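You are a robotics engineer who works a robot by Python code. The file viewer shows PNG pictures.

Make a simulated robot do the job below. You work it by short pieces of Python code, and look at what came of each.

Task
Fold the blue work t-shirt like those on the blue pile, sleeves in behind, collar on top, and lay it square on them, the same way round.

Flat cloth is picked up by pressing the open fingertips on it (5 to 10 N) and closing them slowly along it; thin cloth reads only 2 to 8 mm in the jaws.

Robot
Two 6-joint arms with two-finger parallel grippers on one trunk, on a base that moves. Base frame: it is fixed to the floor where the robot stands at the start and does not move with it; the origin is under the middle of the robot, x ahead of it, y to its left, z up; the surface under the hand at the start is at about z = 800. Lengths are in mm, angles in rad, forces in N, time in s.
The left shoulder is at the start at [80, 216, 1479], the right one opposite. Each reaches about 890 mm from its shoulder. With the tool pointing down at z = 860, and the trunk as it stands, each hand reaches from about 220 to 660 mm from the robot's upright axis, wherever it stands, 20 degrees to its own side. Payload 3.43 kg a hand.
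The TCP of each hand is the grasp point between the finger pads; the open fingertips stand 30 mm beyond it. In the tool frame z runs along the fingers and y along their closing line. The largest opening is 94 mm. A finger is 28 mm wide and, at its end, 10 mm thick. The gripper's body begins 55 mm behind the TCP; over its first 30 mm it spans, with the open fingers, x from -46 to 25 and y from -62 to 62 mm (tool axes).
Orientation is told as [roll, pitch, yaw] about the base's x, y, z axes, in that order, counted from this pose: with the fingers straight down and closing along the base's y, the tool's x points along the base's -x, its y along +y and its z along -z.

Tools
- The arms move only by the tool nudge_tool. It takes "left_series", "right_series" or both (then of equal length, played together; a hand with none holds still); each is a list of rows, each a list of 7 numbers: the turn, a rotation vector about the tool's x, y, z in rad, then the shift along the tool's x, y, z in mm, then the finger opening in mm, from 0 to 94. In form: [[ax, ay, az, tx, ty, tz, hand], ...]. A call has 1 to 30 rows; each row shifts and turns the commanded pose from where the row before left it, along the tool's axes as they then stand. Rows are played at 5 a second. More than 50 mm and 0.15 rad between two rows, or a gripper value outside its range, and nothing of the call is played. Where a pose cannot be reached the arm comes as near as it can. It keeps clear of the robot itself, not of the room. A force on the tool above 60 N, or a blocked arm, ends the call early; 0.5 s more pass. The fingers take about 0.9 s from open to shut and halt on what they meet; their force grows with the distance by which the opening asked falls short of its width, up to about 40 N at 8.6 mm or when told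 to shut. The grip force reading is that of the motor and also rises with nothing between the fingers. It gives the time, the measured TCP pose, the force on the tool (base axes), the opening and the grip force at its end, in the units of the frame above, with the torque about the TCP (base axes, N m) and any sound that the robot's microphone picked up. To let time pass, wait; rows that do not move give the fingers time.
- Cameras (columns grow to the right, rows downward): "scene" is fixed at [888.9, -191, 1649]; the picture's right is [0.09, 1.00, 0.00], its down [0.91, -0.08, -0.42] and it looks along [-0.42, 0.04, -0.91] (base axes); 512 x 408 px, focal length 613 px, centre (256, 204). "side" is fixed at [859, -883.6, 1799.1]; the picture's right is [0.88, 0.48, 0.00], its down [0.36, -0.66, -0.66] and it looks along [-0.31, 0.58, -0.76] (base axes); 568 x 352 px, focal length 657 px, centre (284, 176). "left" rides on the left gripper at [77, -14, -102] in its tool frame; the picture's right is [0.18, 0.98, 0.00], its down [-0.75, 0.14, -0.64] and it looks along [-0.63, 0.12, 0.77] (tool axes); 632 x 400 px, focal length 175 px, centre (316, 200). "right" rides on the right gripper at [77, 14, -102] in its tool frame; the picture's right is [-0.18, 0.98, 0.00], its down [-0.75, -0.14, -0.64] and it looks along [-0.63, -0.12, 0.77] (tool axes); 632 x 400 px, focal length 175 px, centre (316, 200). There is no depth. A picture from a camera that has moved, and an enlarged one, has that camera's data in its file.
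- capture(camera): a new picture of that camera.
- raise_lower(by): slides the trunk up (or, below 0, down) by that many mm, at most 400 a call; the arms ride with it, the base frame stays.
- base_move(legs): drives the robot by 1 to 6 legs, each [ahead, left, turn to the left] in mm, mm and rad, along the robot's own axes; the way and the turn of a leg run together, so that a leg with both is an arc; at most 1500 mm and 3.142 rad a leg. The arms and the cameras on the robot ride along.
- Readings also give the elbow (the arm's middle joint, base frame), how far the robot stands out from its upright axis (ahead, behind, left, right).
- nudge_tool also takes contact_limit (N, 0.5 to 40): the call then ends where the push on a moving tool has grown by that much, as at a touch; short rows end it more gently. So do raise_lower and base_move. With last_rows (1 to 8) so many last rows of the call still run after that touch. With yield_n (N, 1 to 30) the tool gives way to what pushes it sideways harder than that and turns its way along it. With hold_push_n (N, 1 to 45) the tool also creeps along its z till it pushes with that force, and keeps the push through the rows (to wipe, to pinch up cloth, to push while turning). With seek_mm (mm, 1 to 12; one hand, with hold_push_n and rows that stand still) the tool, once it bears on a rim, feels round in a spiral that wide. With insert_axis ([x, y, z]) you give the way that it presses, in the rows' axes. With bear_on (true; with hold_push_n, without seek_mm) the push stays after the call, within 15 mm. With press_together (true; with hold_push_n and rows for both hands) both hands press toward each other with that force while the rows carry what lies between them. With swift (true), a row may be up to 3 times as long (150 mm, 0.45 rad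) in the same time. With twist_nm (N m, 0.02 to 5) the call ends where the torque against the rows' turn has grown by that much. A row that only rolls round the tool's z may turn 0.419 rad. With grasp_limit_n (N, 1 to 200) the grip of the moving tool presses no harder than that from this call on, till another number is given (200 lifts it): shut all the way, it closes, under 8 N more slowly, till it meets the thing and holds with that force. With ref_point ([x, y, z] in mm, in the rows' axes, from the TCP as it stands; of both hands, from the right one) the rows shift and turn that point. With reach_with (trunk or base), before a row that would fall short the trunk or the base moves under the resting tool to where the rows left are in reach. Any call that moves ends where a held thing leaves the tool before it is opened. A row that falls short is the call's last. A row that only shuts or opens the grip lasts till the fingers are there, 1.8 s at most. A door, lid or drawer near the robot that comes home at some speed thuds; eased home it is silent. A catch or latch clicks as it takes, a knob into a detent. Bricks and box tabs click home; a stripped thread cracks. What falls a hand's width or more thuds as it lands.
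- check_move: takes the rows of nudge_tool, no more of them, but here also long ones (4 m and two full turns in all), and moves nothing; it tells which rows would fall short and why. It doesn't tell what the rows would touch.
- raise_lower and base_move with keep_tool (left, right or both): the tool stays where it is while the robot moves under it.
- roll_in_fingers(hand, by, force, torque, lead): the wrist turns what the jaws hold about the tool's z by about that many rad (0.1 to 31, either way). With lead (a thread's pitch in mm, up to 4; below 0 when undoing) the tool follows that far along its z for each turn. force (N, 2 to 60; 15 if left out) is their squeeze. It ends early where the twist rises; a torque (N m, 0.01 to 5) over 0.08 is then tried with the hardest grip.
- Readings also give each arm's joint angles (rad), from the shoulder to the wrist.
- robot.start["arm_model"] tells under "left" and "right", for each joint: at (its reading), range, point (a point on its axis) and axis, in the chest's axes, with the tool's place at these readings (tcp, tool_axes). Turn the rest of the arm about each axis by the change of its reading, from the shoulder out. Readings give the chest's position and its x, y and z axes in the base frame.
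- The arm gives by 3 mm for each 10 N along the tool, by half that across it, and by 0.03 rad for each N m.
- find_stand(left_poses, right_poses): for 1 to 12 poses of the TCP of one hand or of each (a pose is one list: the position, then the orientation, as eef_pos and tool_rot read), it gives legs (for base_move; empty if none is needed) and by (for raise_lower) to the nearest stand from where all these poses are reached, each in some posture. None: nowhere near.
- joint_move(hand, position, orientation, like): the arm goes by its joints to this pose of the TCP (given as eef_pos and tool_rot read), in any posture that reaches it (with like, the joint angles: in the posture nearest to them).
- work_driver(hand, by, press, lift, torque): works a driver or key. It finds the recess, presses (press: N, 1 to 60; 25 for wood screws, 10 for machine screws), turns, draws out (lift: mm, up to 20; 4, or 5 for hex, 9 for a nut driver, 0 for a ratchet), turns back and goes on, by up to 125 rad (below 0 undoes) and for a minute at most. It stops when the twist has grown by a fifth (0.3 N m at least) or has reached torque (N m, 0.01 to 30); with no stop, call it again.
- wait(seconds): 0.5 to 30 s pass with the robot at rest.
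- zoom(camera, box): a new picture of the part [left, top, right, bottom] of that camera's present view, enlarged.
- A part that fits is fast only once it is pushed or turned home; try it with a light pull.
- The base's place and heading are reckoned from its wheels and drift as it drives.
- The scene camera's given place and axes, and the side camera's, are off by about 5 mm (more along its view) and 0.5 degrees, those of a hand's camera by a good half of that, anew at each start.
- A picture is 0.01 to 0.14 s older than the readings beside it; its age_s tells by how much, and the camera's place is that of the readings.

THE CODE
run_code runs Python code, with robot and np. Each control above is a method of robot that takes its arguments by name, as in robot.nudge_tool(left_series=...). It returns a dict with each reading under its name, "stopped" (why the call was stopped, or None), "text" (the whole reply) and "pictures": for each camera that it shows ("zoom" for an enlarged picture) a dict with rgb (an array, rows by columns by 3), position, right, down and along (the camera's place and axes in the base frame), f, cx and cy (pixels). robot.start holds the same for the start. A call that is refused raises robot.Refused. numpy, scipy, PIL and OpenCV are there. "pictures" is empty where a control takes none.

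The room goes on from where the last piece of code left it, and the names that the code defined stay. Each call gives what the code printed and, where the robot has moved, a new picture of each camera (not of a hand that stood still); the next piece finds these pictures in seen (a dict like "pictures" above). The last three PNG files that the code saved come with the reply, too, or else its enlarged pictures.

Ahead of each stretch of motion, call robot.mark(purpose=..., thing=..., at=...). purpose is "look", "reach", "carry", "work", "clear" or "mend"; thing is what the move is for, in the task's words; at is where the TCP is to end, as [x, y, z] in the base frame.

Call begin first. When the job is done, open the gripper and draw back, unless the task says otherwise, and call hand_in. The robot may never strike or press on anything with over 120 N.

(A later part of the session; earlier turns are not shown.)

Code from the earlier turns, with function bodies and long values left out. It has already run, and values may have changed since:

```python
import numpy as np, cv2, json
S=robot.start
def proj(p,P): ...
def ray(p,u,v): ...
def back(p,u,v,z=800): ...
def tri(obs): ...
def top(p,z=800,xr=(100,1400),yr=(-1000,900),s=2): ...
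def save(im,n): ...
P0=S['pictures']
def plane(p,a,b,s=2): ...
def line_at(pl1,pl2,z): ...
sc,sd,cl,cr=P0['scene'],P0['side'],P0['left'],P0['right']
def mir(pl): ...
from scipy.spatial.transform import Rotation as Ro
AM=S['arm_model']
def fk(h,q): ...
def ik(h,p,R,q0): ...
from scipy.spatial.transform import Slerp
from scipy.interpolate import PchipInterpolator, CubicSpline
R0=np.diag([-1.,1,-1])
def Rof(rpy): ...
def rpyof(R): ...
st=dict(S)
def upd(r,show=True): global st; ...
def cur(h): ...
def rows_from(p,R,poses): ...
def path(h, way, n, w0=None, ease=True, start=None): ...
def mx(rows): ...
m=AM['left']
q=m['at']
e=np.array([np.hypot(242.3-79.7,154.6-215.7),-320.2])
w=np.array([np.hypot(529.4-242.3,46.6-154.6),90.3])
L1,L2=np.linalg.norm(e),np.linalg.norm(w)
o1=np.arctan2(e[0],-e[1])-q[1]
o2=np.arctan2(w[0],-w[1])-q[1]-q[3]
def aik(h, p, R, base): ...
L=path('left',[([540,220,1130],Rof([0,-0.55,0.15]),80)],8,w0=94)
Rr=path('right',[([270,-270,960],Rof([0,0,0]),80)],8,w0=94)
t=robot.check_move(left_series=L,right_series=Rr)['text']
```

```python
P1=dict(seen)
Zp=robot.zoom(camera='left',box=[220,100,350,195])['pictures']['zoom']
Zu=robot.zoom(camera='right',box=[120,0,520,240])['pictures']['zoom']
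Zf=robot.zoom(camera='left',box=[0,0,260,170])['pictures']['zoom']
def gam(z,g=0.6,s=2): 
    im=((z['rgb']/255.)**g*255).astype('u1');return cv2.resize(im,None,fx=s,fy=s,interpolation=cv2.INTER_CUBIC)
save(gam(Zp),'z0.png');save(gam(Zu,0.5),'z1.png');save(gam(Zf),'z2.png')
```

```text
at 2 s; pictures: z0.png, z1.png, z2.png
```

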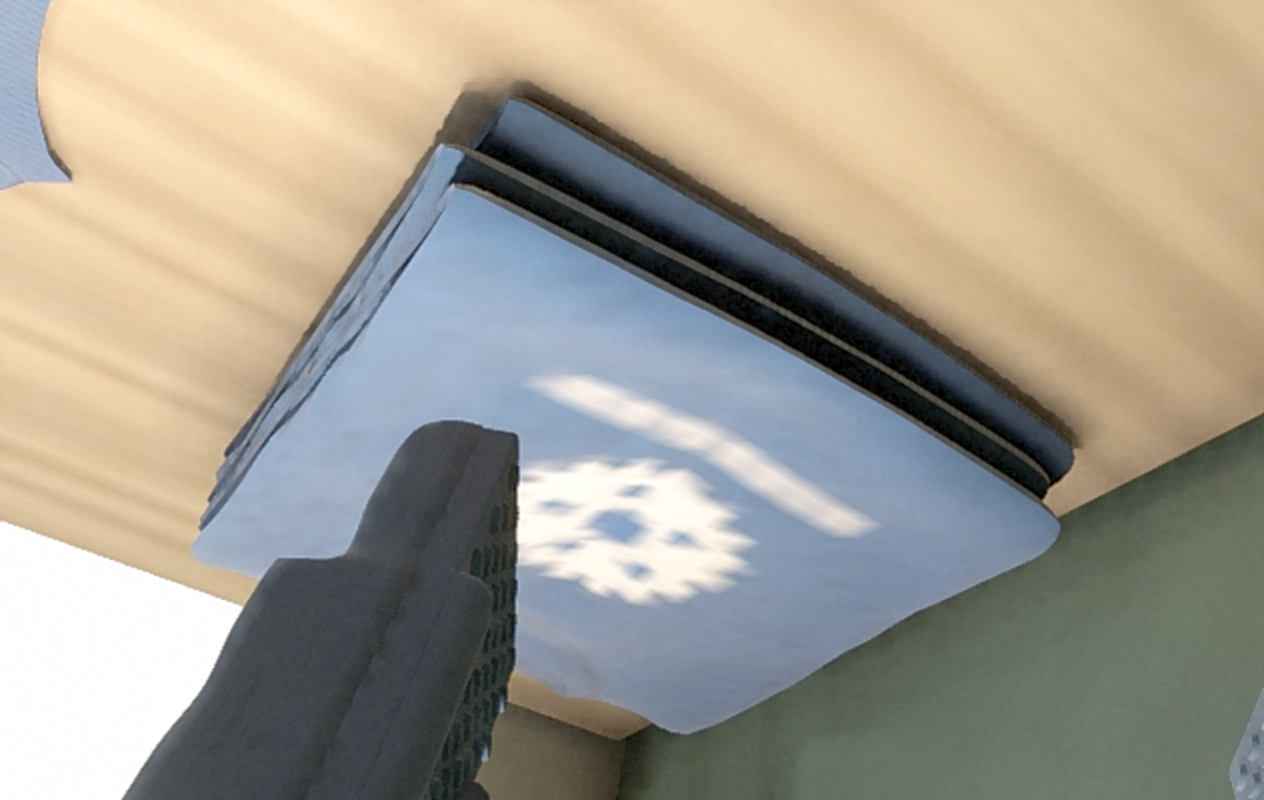

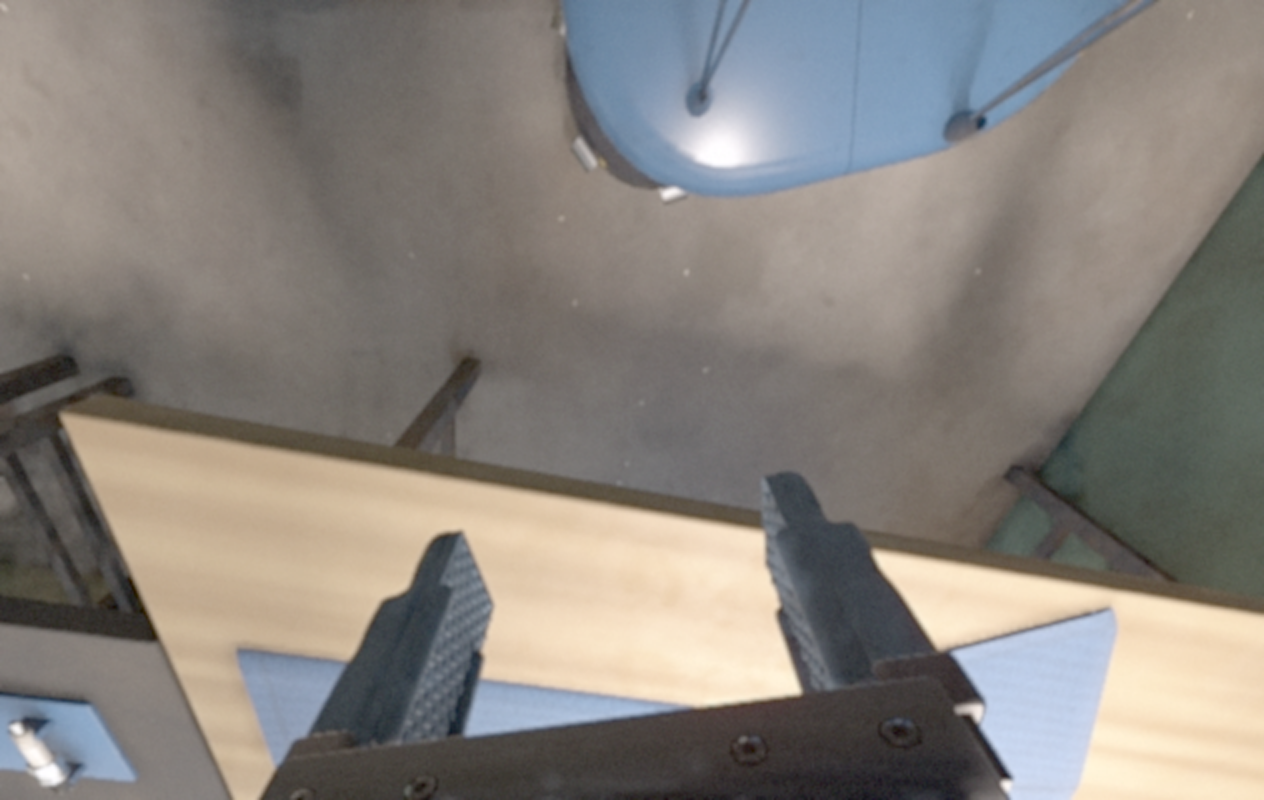

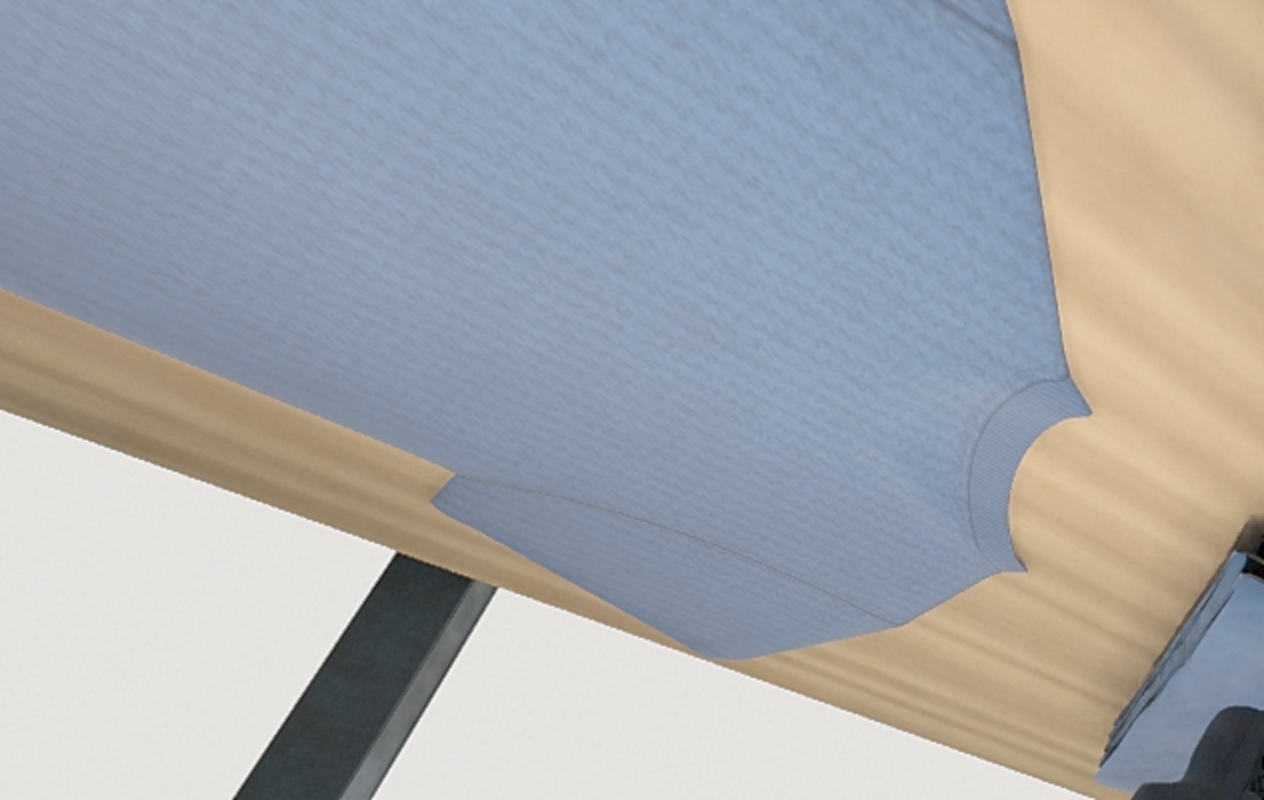

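```python
TH=-np.arctan2(648.4-228.3,529.5+533.4);print(TH)
def T2B(u,v,z=None):
    c,s=np.cos(TH),np.sin(TH);return np.array([c*u-s*v,s*u+c*v]+([] if z is None else [z]))
def B2T(p):
    c,s=np.cos(TH),np.sin(TH);return np.array([c*p[0]+s*p[1],-s*p[0]+c*p[1]]+list(p[2:]))
def bt(p,u,v,z=800,s=2): return B2T(back(p,u/s,v/s,z)).round()
print('legs',bt(Zu,470,358,0),bt(Zu,1012,470,0),'base',[bt(Zu,*a,230) for a in [(730,195),(850,172),(640,180),(1000,125)]], back(Zu,850/2,172/2,230),back(Zu,700/2,105/2,265))
print('shirt far',[bt(Zf,*a,802) for a in [(0,288),(457,474),(431,501),(725,662),(903,625),(1027,571),(1092,413),(1010,505)]])
print('table far',bt(Zf,0,408),bt(Zf,1090,797),bt(Zp,622,740),bt(Zp,1264,412))
print('pile bottom',bt(Zp,520,84),bt(Zp,1078,445))
for z in (840,850,860):
    print(z,[bt(Zp,*a,z) for a in [(455,186),(1062,525),(690,735),(190,550),(615,525)]])
X,e=tri([(Zp,455/2,186/2),(sd,509,143)]);print(B2T(X),e)
X,e=tri([(Zp,532/2,385/2),(sd,556,146)]);print(B2T(X),e)
def topT(p,z=800,ur=(350,1250),vr=(-480,800),s=1.25):
    us=np.arange(ur[1],ur[0],-s);vs=np.arange(vr[1],vr[0],-s)
    U,V=np.meshgrid(us,vs,indexing='ij');X,Y=T2B(U,V)
    uv,zz=proj(p,np.stack([X,Y,np.full(X.shape,z)],-1));uv[zz<=0]=-100
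    im=np.ascontiguousarray(cv2.remap(p['rgb'],uv[...,0].astype('f4'),uv[...,1].astype('f4'),cv2.INTER_CUBIC))
    for x in range(int(np.ceil(ur[0]/50)*50),int(ur[1]),50):
        r=int(round((ur[1]-x)/s))
        if x%100==0: cv2.putText(im,str(x),(2,r+4),0,0.4,(255,255,0))
        for y in range(int(np.ceil(vr[0]/50)*50),int(vr[1]),50):
            c=int(round((vr[1]-y)/s));cv2.circle(im,(c,r),2 if x%100==0 and y%100==0 else 1,(255,0,0),-1)
    for y in range(int(np.ceil(vr[0]/100)*100),int(vr[1]),100):
        c=int((vr[1]-y)/s);cv2.putText(im,str(y),(c-14,14),0,0.4,(255,255,0))
    return im
save(topT(Zp,850,(620,1150),(350,780),0.6),'t0.png')
save(topT(P1['left']),'t1.png');save(topT(P1['side']),'t2.png')
```

```text
-0.3763957206225901
legs [ 575. -379.    0.] [580. 697.   0.] base [array([272., -34., 230.]), array([225.,  95., 230.]), array([ 278., -142.,  230.]), array([157., 241., 230.])] [244.67336268   5.86877199 230.        ] [ 157.69187322 -163.58894417  265.        ]
shirt far [array([1053., -105.,  802.]), array([1053.,   52.,  802.]), array([1102.,   30.,  802.]), array([1185.,  172.,  802.]), array([1008.,  282.,  802.]), array([875., 340., 802.]), array([720., 342., 802.]), array([821., 321., 802.])]
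table far [1203. -166.  800.] [1194.  461.  800.] [1189.  748.  800.] [649. 744. 800.]
pile bottom [715. 444. 800.] [720. 710. 800.]
840 [array([727., 435., 840.]), array([723., 707., 840.]), array([1055.,  727.,  840.]), array([1059.,  440.,  840.]), array([873., 574., 840.])]
850 [array([715., 432., 850.]), array([712., 695., 850.]), array([1033.,  715.,  850.]), array([1038.,  437.,  850.]), array([857., 567., 850.])]
860 [array([703., 429., 860.]), array([700., 684., 860.]), array([1012.,  703.,  860.]), array([1016.,  433.,  860.]), array([841., 560., 860.])]
[713.06732409 429.2569627  848.96481976] [array([-2.1, -4.8]), array([ 1.2, -0.9])]
[780.3038454  489.21887108 854.80510248] [array([-2. , -4.5]), array([ 1.3, -1.2])]
at 2 s; pictures: t0.png, t1.png, t2.png
```

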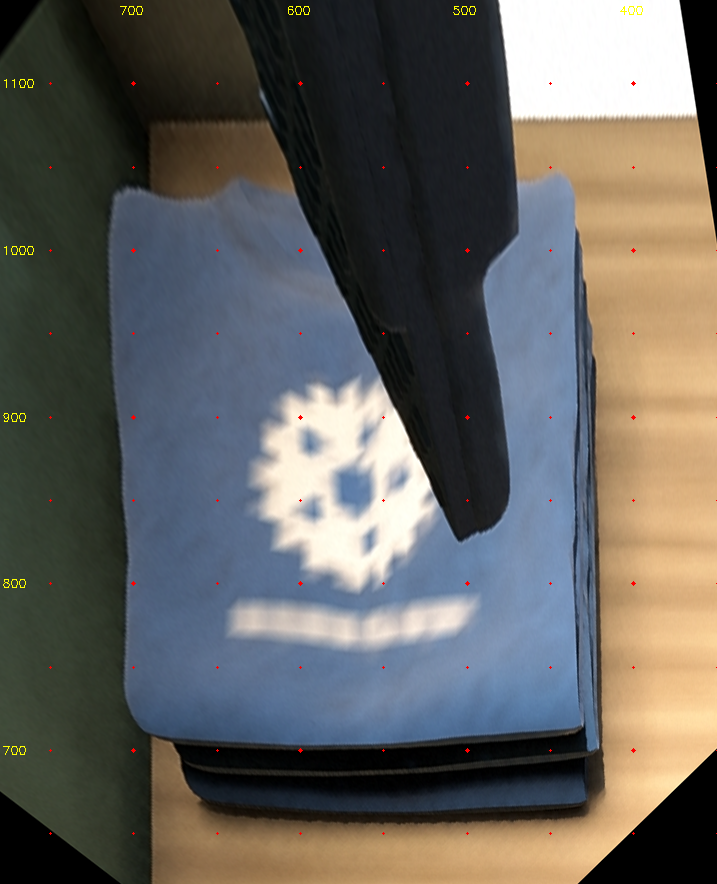

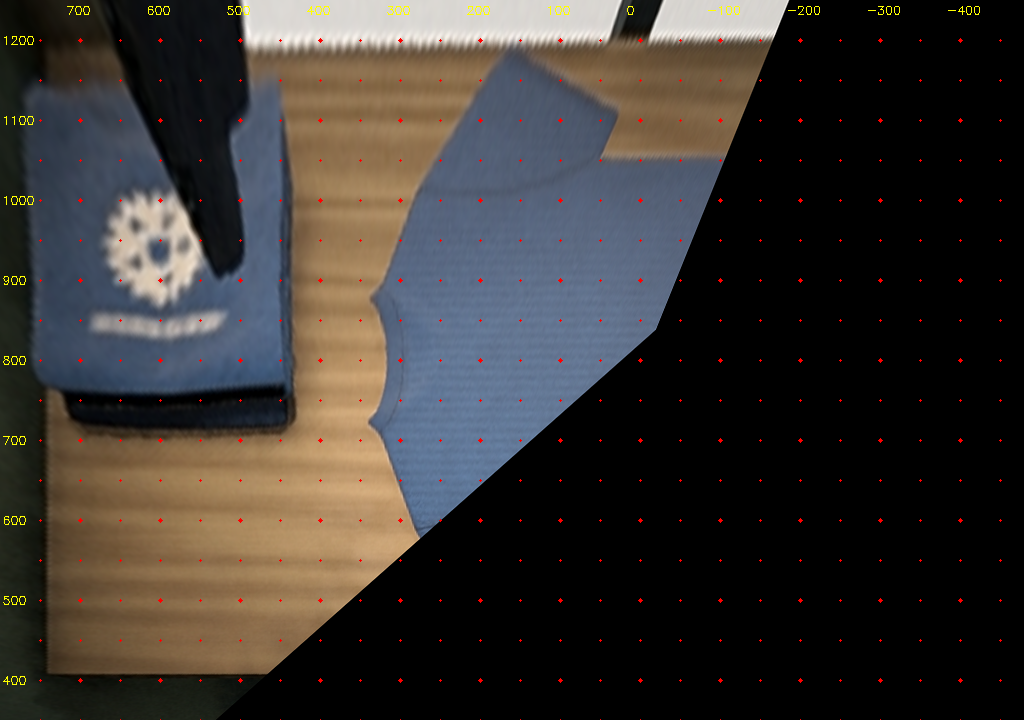

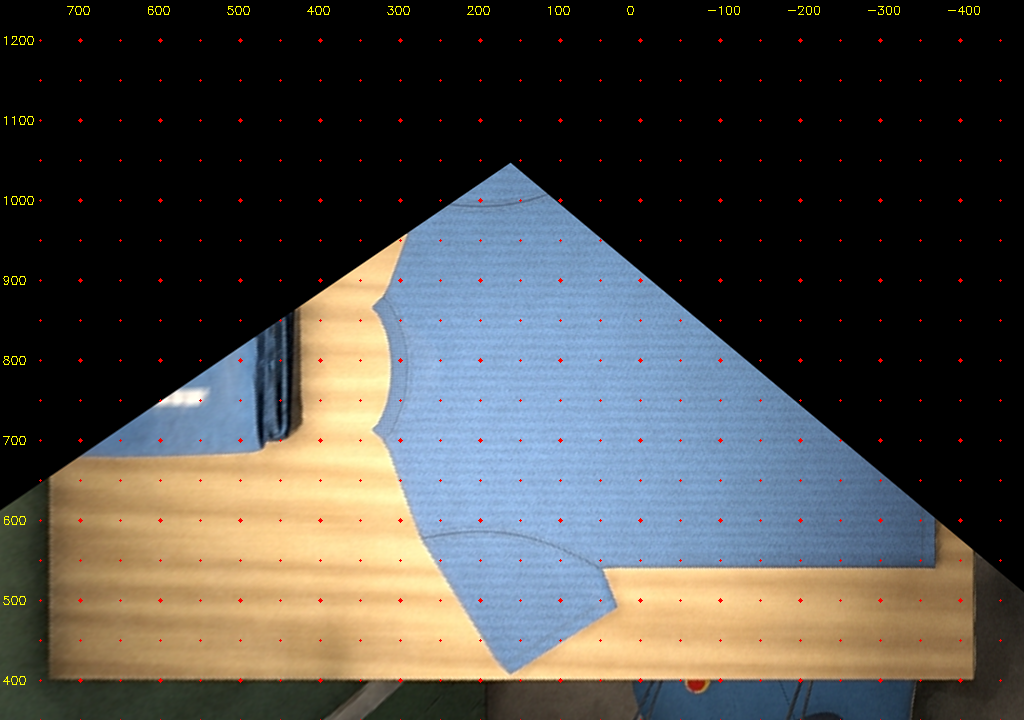

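```python
def leg_to(u,v,head):
    x,y,h=st['robot x, y, heading'];d=T2B(u,v)-[x,y];dt=TH+head-h;a=h+dt/2
    k=1/np.sinc(dt/2/np.pi)
    return [float(k*(np.cos(a)*d[0]+np.sin(a)*d[1])),float(k*(-np.sin(a)*d[0]+np.cos(a)*d[1])),float(dt)]
lg=leg_to(245,-105,0);print(lg)
robot.mark(purpose='reach',thing='blue work t-shirt',at=T2B(515,-375,960).tolist())
r=upd(robot.base_move(legs=[lg]))
print(B2T(st['robot x, y, heading'][:2]),B2T(st['left_eef_pos']),B2T(st['right_eef_pos']))
```

```text
[221.17760456855618, -149.67764486232008, -0.3763957206225901]
t 5.2 stopped None
  left [770.5, -174.9, 1129.7] [-0.002, -0.546, -0.22] F [-0.5, -0.3, 0.3] w 80.1 g 0.1 elb [422.0, -47.0, 1126.0]
  right [340.7, -533.6, 960.3] [0.002, 0.002, -0.372] F [1.1, 0.1, 2.6] w 80.9 g 0.0 elb [88.0, -340.0, 1135.0]
   trunk travel left (down, up): [-811.0, 29.0]
   robot x, y, heading: [189.2, -183.0, -0.371]
   stands out: [580.0, 390.0, 360.0, 340.0]
   chest position: [187.8, -184.1, 1479.0]
[ 243.22062371 -100.64476241] [ 780.84968451  120.55716567 1129.7       ] [ 512.98529996 -371.01419384  960.3       ]
at 5 s; pictures: scene, right, left, side
```

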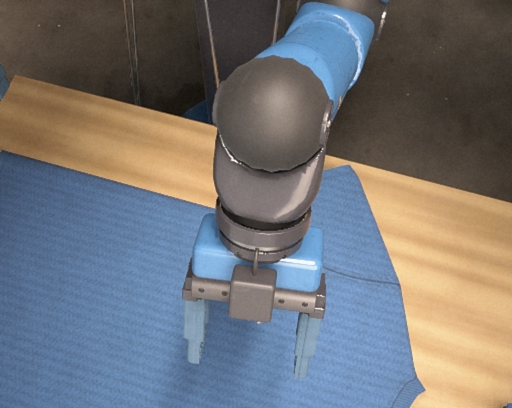

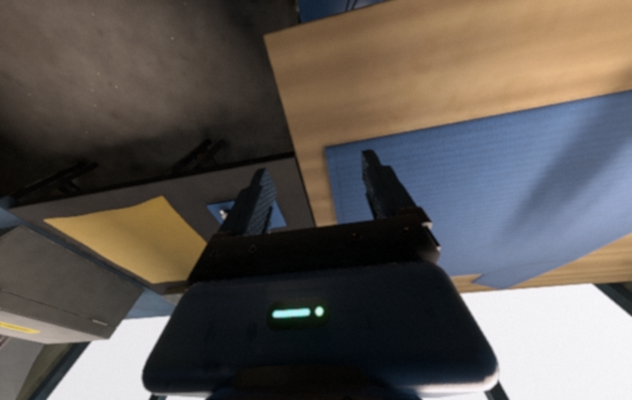

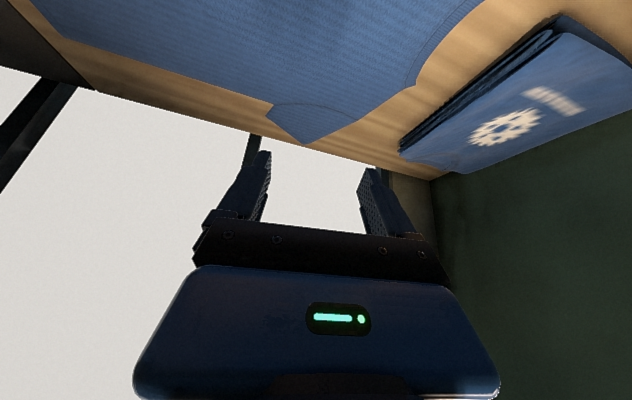

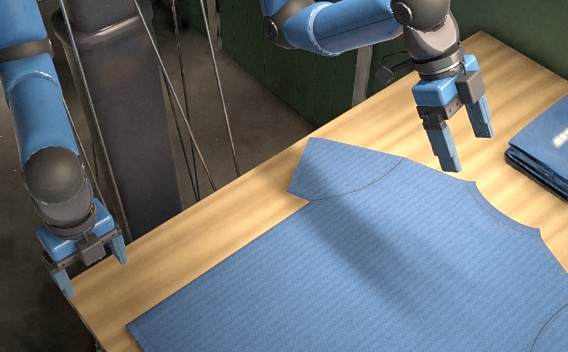

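```python
P2=dict(seen)
Zp2=robot.zoom(camera='left',box=[380,0,632,190])['pictures']['zoom']
save(topT(P2['left']),'t0.png');save(topT(P2['right'],ur=(350,1250),vr=(-480,400),s=1),'t1.png');save(topT(Zp2,850,(620,1150),(350,780),0.6),'t2.png')
```

```text
at 5 s; pictures: t0.png, t1.png, t2.png
```

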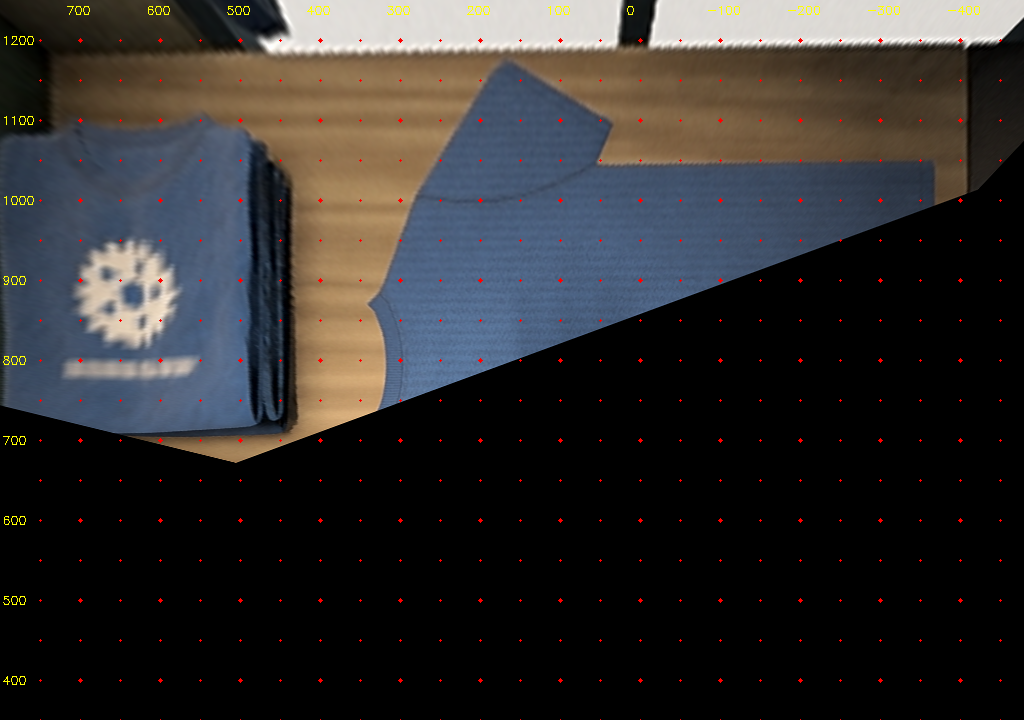

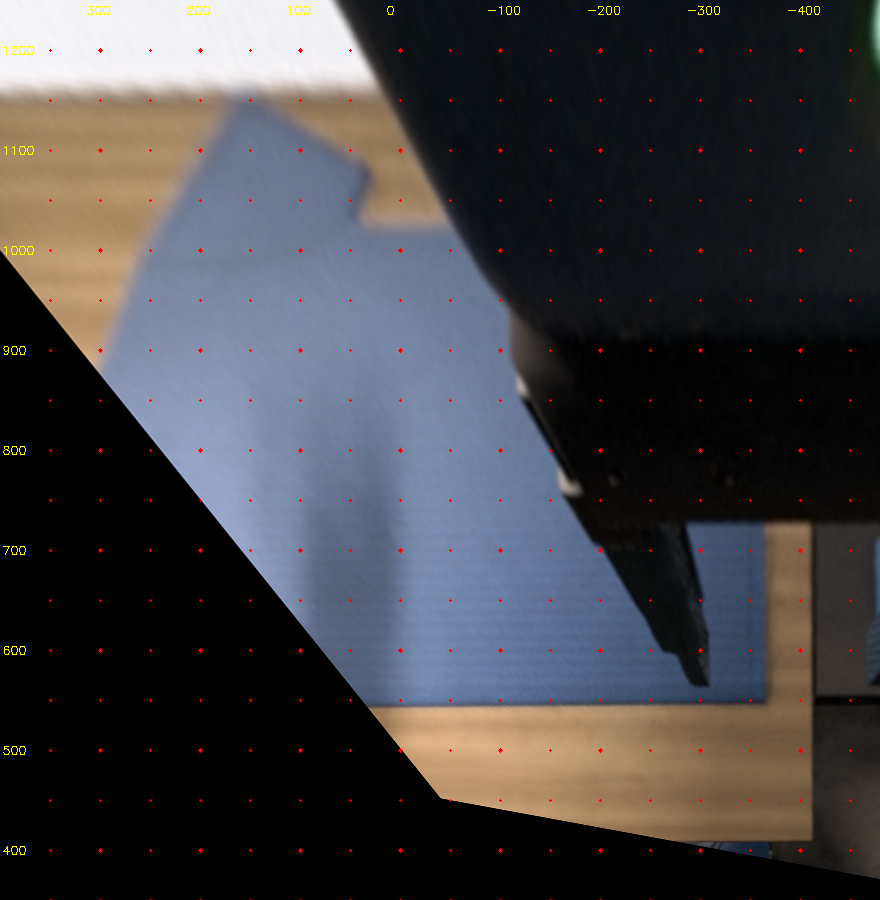

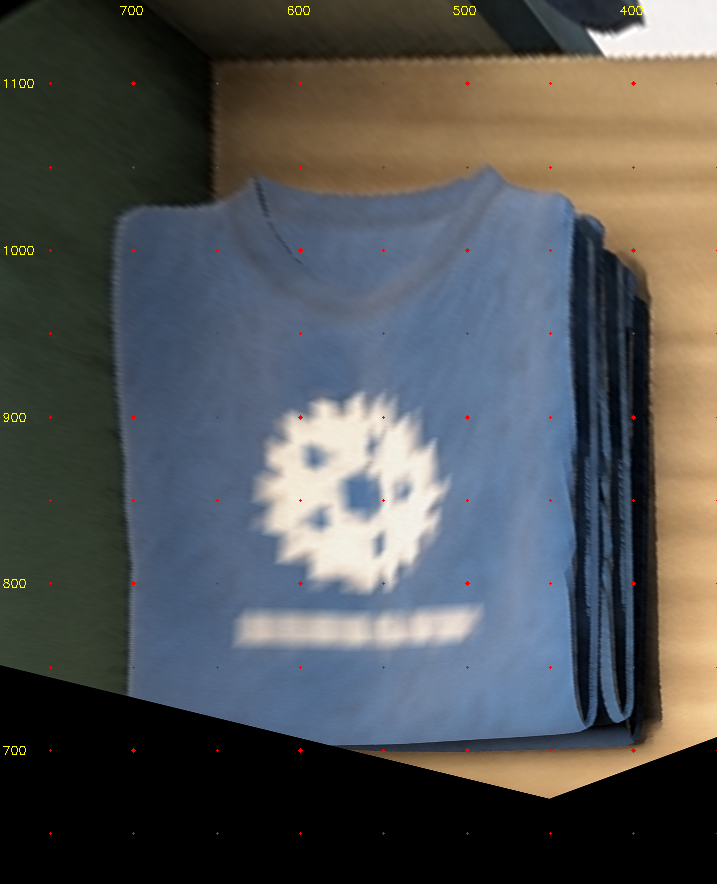

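```python
def RT(tilt=0,yaw=0,roll=0):
    # table frame: yaw of hand about vertical, then tilt (fingers pointing to +u) about v, roll about u
    return Ro.from_euler('z',TH).as_matrix()@Ro.from_euler('x',roll).as_matrix()@Ro.from_euler('y',-tilt).as_matrix()@Ro.from_euler('z',yaw).as_matrix()@R0
def W(u,v,z,w,tilt=0,yaw=0,roll=0): return (T2B(u,v,z),RT(tilt,yaw,roll),w)
def show():
    for h in('left','right'):
        p,R=cur(h);print(' T',h,B2T(p).round(1),'tip',B2T(p+30*R[:,2]).round(1),'F',B2T(st[h+'_wrist_force']).round(1),'w',st[h+'_gripper_width'])
def go(L=None,R=None,check=True,**k):
    a={}
    if L is not None:a['left_series']=L
    if R is not None:a['right_series']=R
    if check:
        t=robot.check_move(**a)['text']
        if 'every row is in reach' not in t: print('NOT RUN:',t);return None
    r=upd(robot.nudge_tool(**a,**k));show();return r
L=path('left',[W(620,126,985,66,0.25),W(490,130,885,54),W(475,130,848,54)],13,w0=80)
Rr=path('right',[W(555,-336,890,58),W(564,-330,848,54)],13,w0=80)
print(mx(L),mx(Rr))
robot.mark(purpose='reach',thing='near sleeve and near hem corner of the blue work t-shirt',at=T2B(475,130,830).tolist())
r=go(L,Rr)
```

```text
(np.float64(0.061), np.float64(41.5)) (np.float64(0.001), np.float64(12.5))
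t 8.4 stopped None
  left [488.7, -53.1, 847.6] [0.0, -0.007, -0.379] F [0.0, -0.1, 0.7] w 54.1 g 0.0 elb [193.0, 30.0, 1148.0]
  right [402.2, -513.2, 848.2] [0.0, -0.005, -0.373] F [0.7, -0.1, 2.6] w 53.0 g 0.0 elb [117.0, -383.0, 1122.0]
   left joints allow a turn about the tool's z of: [2.793, -2.967]
   right joints allow a turn about the tool's z of: [2.967, -2.967]
   trunk travel left (down, up): [-811.0, 29.0]
   robot x, y, heading: [189.1, -182.8, -0.371]
   stands out: [370.0, 390.0, 360.0, 340.0]
   chest position: [187.0, -183.2, 1479.0]
 T left [474.  130.2 847.6] tip [474.2 130.2 817.6] F [ 0.  -0.1  0.7] w 54.1
 T right [ 562.7 -329.4  848.2] tip [ 562.8 -329.4  818.2] F [0.7 0.2 2.6] w 53.0
at 8 s; pictures: scene, right, left, side
```

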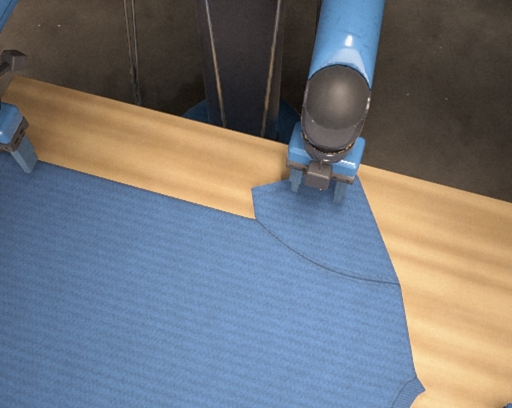

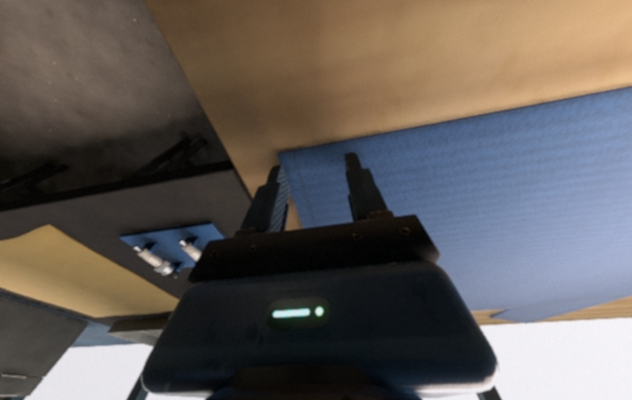

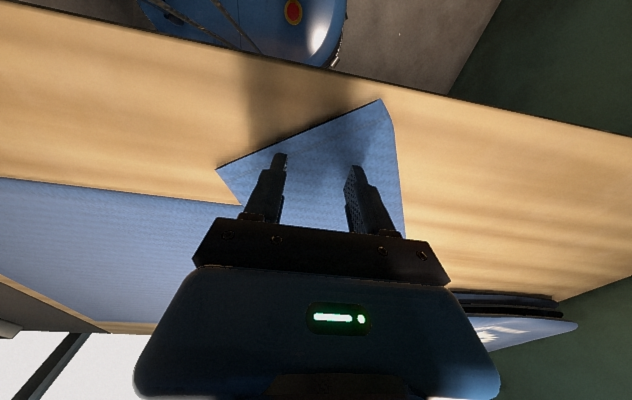

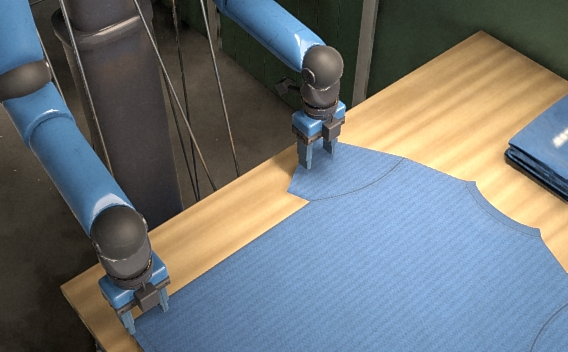

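```python
P3=dict(seen)
def foot(p,h,z=803):
    q,R=cur(h);w=st[h+'_gripper_width'];out=[]
    for sg in(-1,1):
        c=[q+30*R[:,2]+a*R[:,0]+sg*b*R[:,1] for a,b in((-14,w/2),(14,w/2),(14,w/2+10),(-14,w/2+10))]
        c=np.array(c);c[:,2]=z;out.append(proj(p,c)[0])
    return out
ims=[]
for h in('left','right'):
    z=robot.zoom(camera=h,box=[200,80,430,226])['pictures']['zoom'];im=gam(z,0.7,1).copy()
    for c in foot(z,h): cv2.polylines(im,[c.round().astype('i4')],True,(255,0,0),1)
    ims.append(im)
save(np.hstack(ims),'z0.png')
print(bt(P3['right'],278,152,803,1),bt(P3['left'],381,98,803,1),bt(P3['left'],217,168,803,1))
```

```text
[ 546. -361.  803.] [413. 167. 803.] [495.  39. 803.]
at 8 s; pictures: z0.png
```

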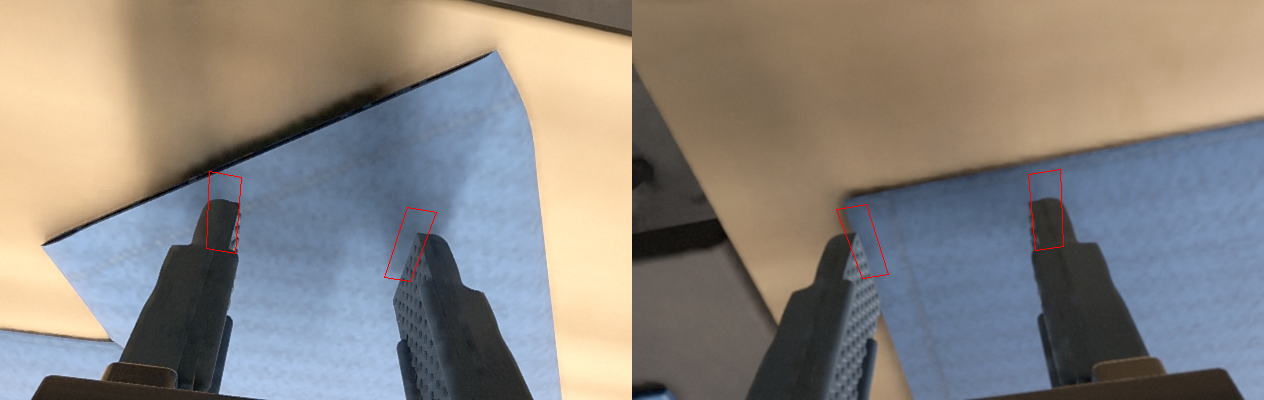

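```python
robot.mark(purpose='reach',thing='near sleeve and near hem corner of the blue work t-shirt',at=T2B(477,134,831).tolist())
L=path('left',[W(477,134,840,54),W(477,134,826,54)],6,ease=False)
Rr=path('right',[W(565,-323,840,54),W(565,-323,826,54)],6,ease=False)
r=go(L,Rr,contact_limit=6)
```

```text
t 10.1 stopped stopped in row 6 (left hand): the force on the tool changed by as much as was asked; the commanded pose now lies on the row's line, as far along as the tool got
  left [493.7, -51.0, 832.8] [-0.002, 0.003, -0.37] F [-1.0, 0.9, 3.1] w 54.1 g 0.1 elb [202.0, 24.0, 1144.0]
  right [407.6, -508.8, 833.3] [-0.004, 0.003, -0.382] F [0.2, -0.4, 2.1] w 53.0 g 0.1 elb [124.0, -388.0, 1121.0]
   left joints allow a turn about the tool's z of: [2.793, -3.142]
   right joints allow a turn about the tool's z of: [2.967, -2.967]
   trunk travel left (down, up): [-811.0, 29.0]
   robot x, y, heading: [189.2, -182.8, -0.371]
   stands out: [370.0, 390.0, 360.0, 340.0]
   chest position: [187.2, -183.4, 1478.9]
   stopped in row 6 (left hand): the force on the tool changed by as much as was asked; the commanded pose now lies on the row's line, as far along as the tool got
 T left [477.9 134.  832.8] tip [477.8 134.  802.8] F [-1.3  0.5  3.1] w 54.1
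 T right [ 566.1 -323.4  833.3] tip [ 566.  -323.5  803.3] F [ 0.3 -0.3  2.1] w 53.0
at 10 s; pictures: scene, right, left, side
```

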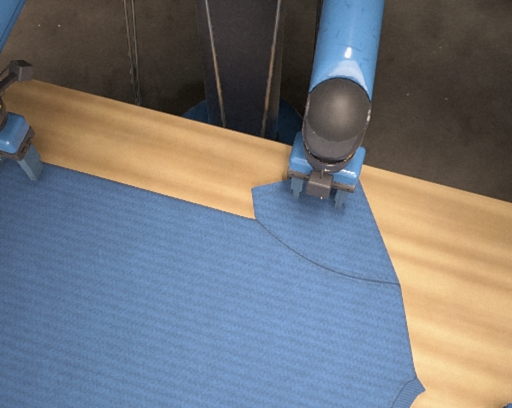

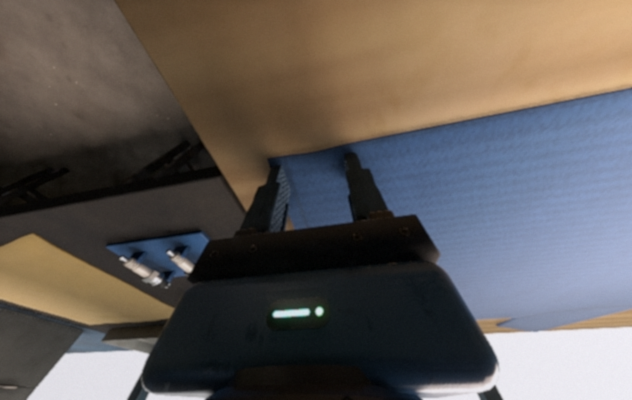

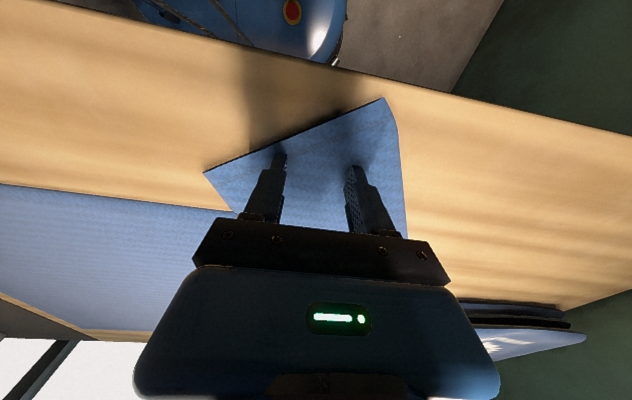

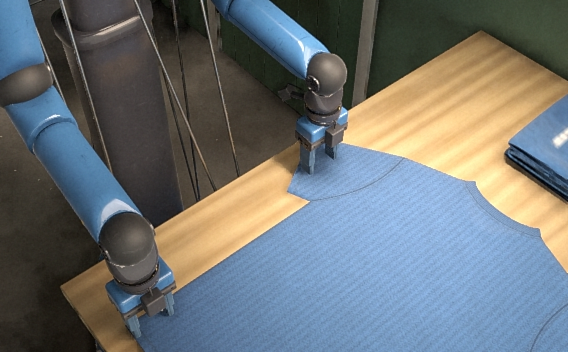

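```python
def pinch_rows(h,w0,shift,n=8,pre=4):
    # shift: table-frame (du,dv) travelled while closing
    p,R=cur(h);d=R.T@T2B(shift[0],shift[1],0)/n
    ws=list(np.linspace(w0,14,n)[1:])+[0]
    return [[0,0,0,0,0,0,w0]]*pre+[[0,0,0,*map(float,d),float(w)] for w in ws]+[[0,0,0,0,0,0,0]]*2
robot.mark(purpose='work',thing='pinch up the near side of the blue work t-shirt',at=T2B(477,134,831).tolist())
r=go(pinch_rows('left',54,(0,0)),pinch_rows('right',54,(0,22)),check=False,hold_push_n=7)
ims=[gam(robot.zoom(camera=h,box=[200,80,430,226])['pictures']['zoom'],0.7,1) for h in('left','right')]
save(np.hstack(ims),'z0.png')
```

```text
t 13.1 stopped None
  left [493.5, -51.0, 832.5] [-0.003, -0.002, -0.37] F [-0.1, -1.2, 7.0] w 5.8 g 4.7 elb [201.0, 24.0, 1144.0]
  right [415.3, -489.3, 832.8] [0.0, 0.005, -0.384] F [0.8, -2.6, 4.6] w 3.2 g 39.9 elb [123.0, -393.0, 1120.0]
   left joints allow a turn about the tool's z of: [2.793, -3.142]
   right joints allow a turn about the tool's z of: [2.793, -2.967]
   trunk travel left (down, up): [-811.0, 29.0]
   robot x, y, heading: [189.1, -182.8, -0.371]
   stands out: [370.0, 390.0, 360.0, 340.0]
   chest position: [186.2, -183.4, 1478.9]
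 T left [477.7 134.  832.5] tip [477.8 133.9 802.5] F [ 0.3 -1.2  7. ] w 5.8
 T right [ 566.1 -302.4  832.8] tip [ 565.9 -302.4  802.8] F [ 1.7 -2.1  4.6] w 3.2
at 13 s; pictures: scene, right, left, side, z0.png
```

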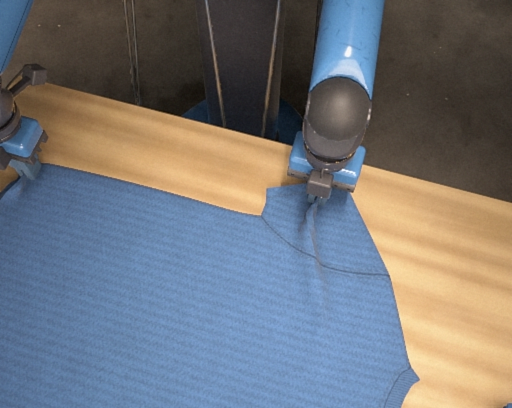

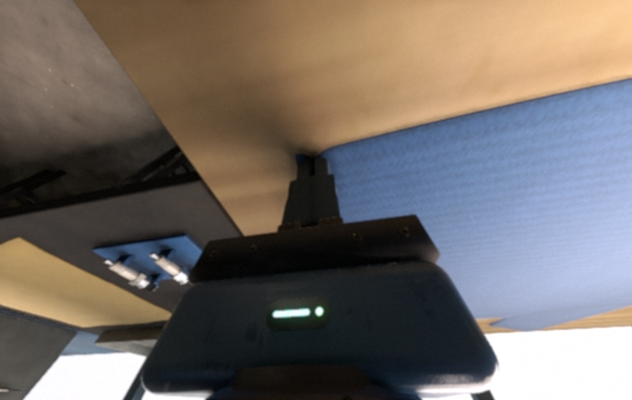

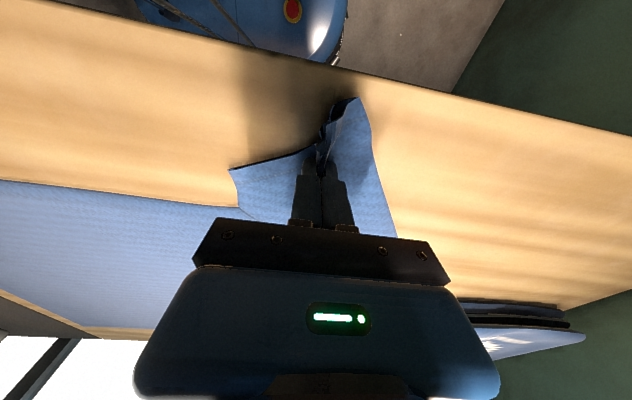

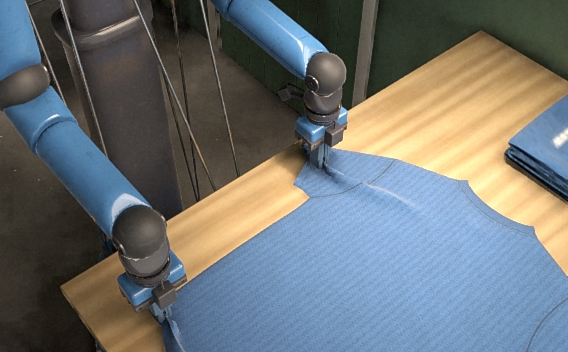

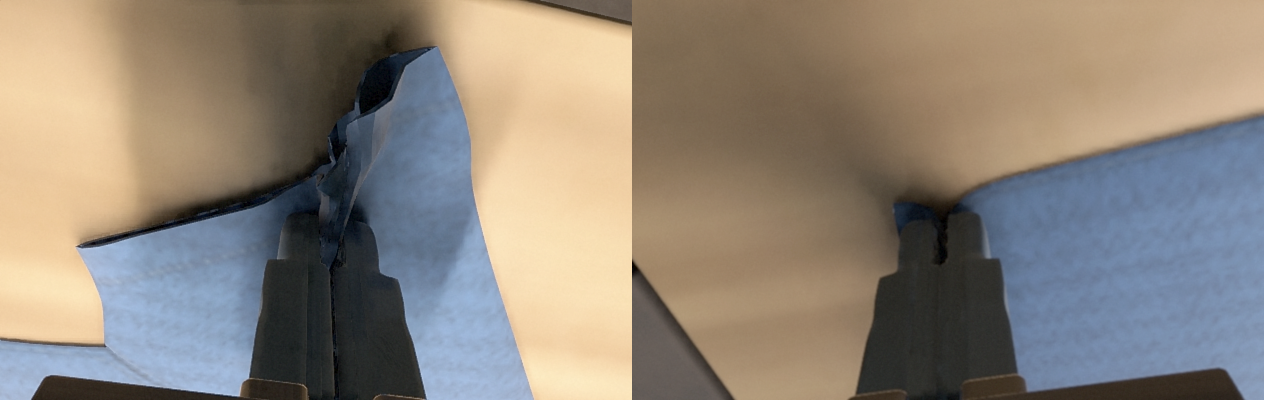

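```python
def views(names=('scene','side'),z=803,ur=(380,1100),vr=(-450,480),s=1):
    for i,n in enumerate(names): save(topT(robot.capture(camera=n)['pictures'][n],z,ur,vr,s),f't{i}.png')
views()
save(topT(P0['scene'],803,(380,1100),(-450,480),1),'t2.png')
```

```text
at 13 s; pictures: t0.png, t1.png, t2.png
```

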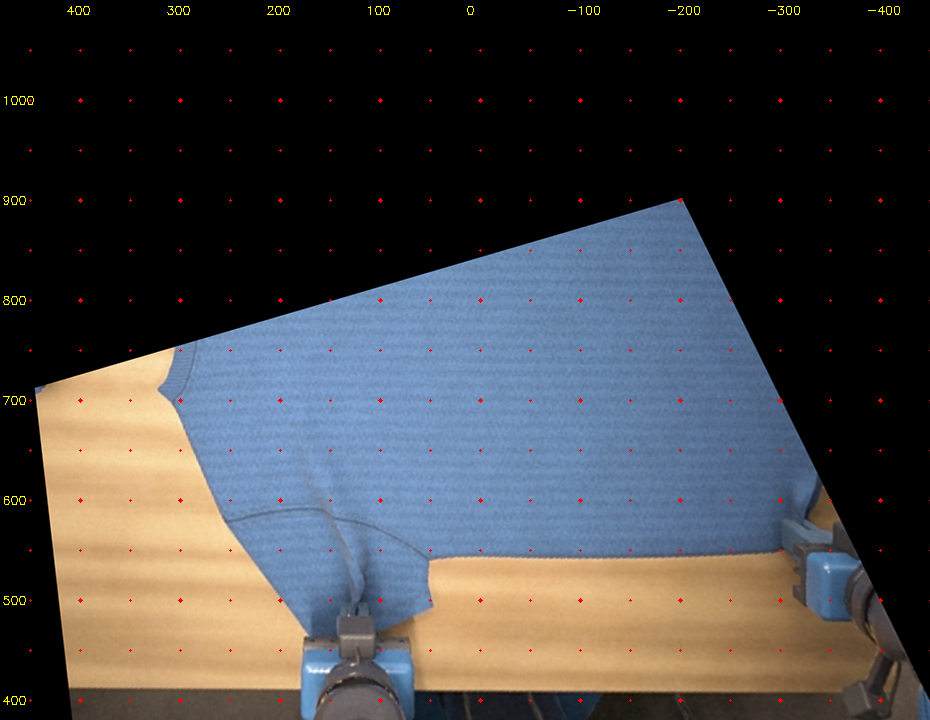

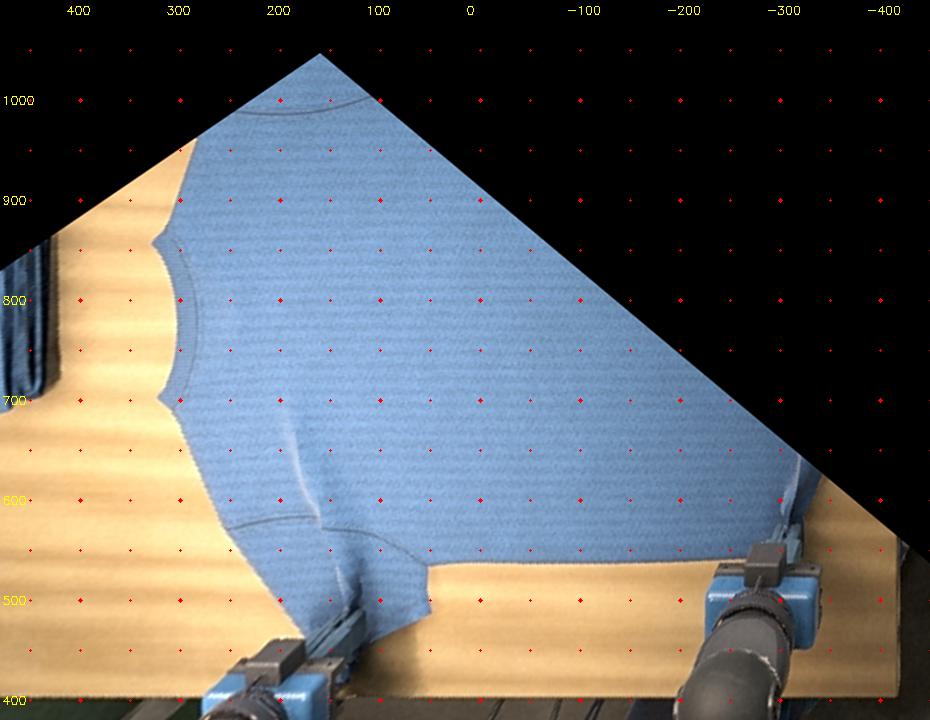

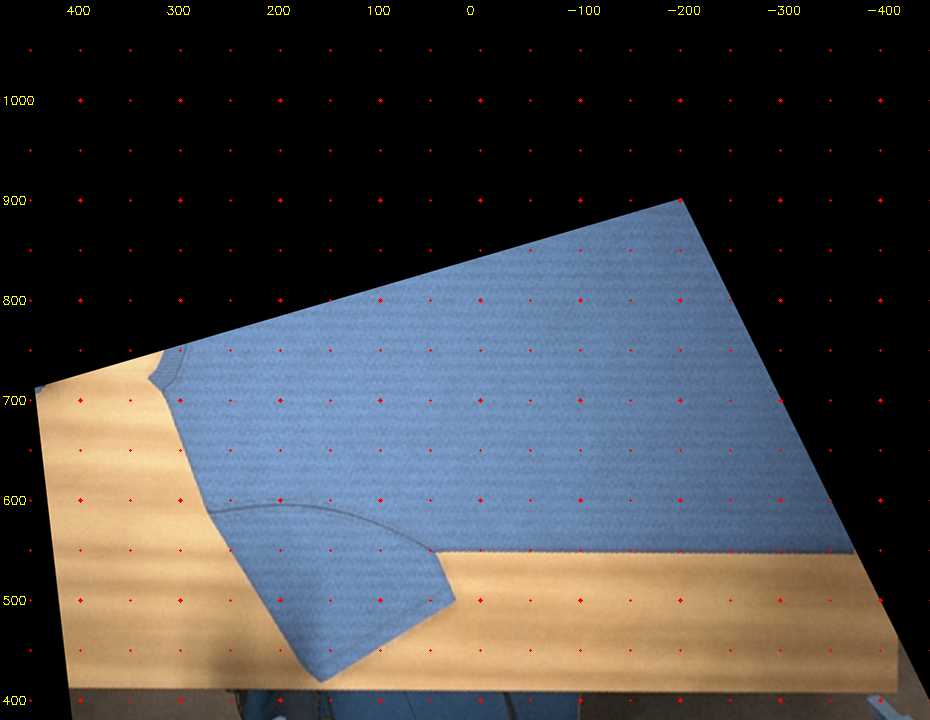

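```python
def Wt(u,v,z,w,tilt=0,yaw=0,roll=0):
    R=RT(tilt,yaw,roll);return (T2B(u,v,z)-30*R[:,2],R,w)
L=path('left',[Wt(492,134,865,0),Wt(550,134,930,0),Wt(650,134,962,0)],10)
Rr=path('right',[Wt(572,-302,838,0),Wt(602,-302,878,0),Wt(658,-302,897,0,-0.1)],10)
print(mx(L),mx(Rr))
robot.mark(purpose='work',thing='fold the near side and sleeve of the blue work t-shirt in',at=T2B(785,134,855).tolist())
r=go(L,Rr)
```

```text
(np.float64(0.003), np.float64(33.8)) (np.float64(0.028), np.float64(19.5))
t 15.7 stopped None
  left [654.5, -115.7, 988.3] [0.003, 0.01, -0.379] F [0.1, -0.2, -0.2] w 5.4 g 4.4 elb [362.0, -19.0, 1116.0]
  right [503.8, -522.7, 925.2] [0.0, 0.1, -0.372] F [0.3, 0.0, 2.7] w 3.2 g 40.1 elb [220.0, -426.0, 1117.0]
   left joints allow a turn about the tool's z of: [2.793, -2.967]
   right joints allow a turn about the tool's z of: [2.967, -2.967]
   trunk travel left (down, up): [-811.0, 29.0]
   robot x, y, heading: [189.2, -182.8, -0.371]
   stands out: [480.0, 390.0, 360.0, 340.0]
   chest position: [187.2, -183.2, 1479.0]
 T left [651.2 133.  988.3] tip [650.9 133.1 958.3] F [ 0.2 -0.1 -0.2] w 5.4
 T right [ 660.7 -300.9  925.2] tip [ 657.7 -300.9  895.3] F [0.3 0.1 2.7] w 3.2
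at 16 s; pictures: scene, right, left, side
```

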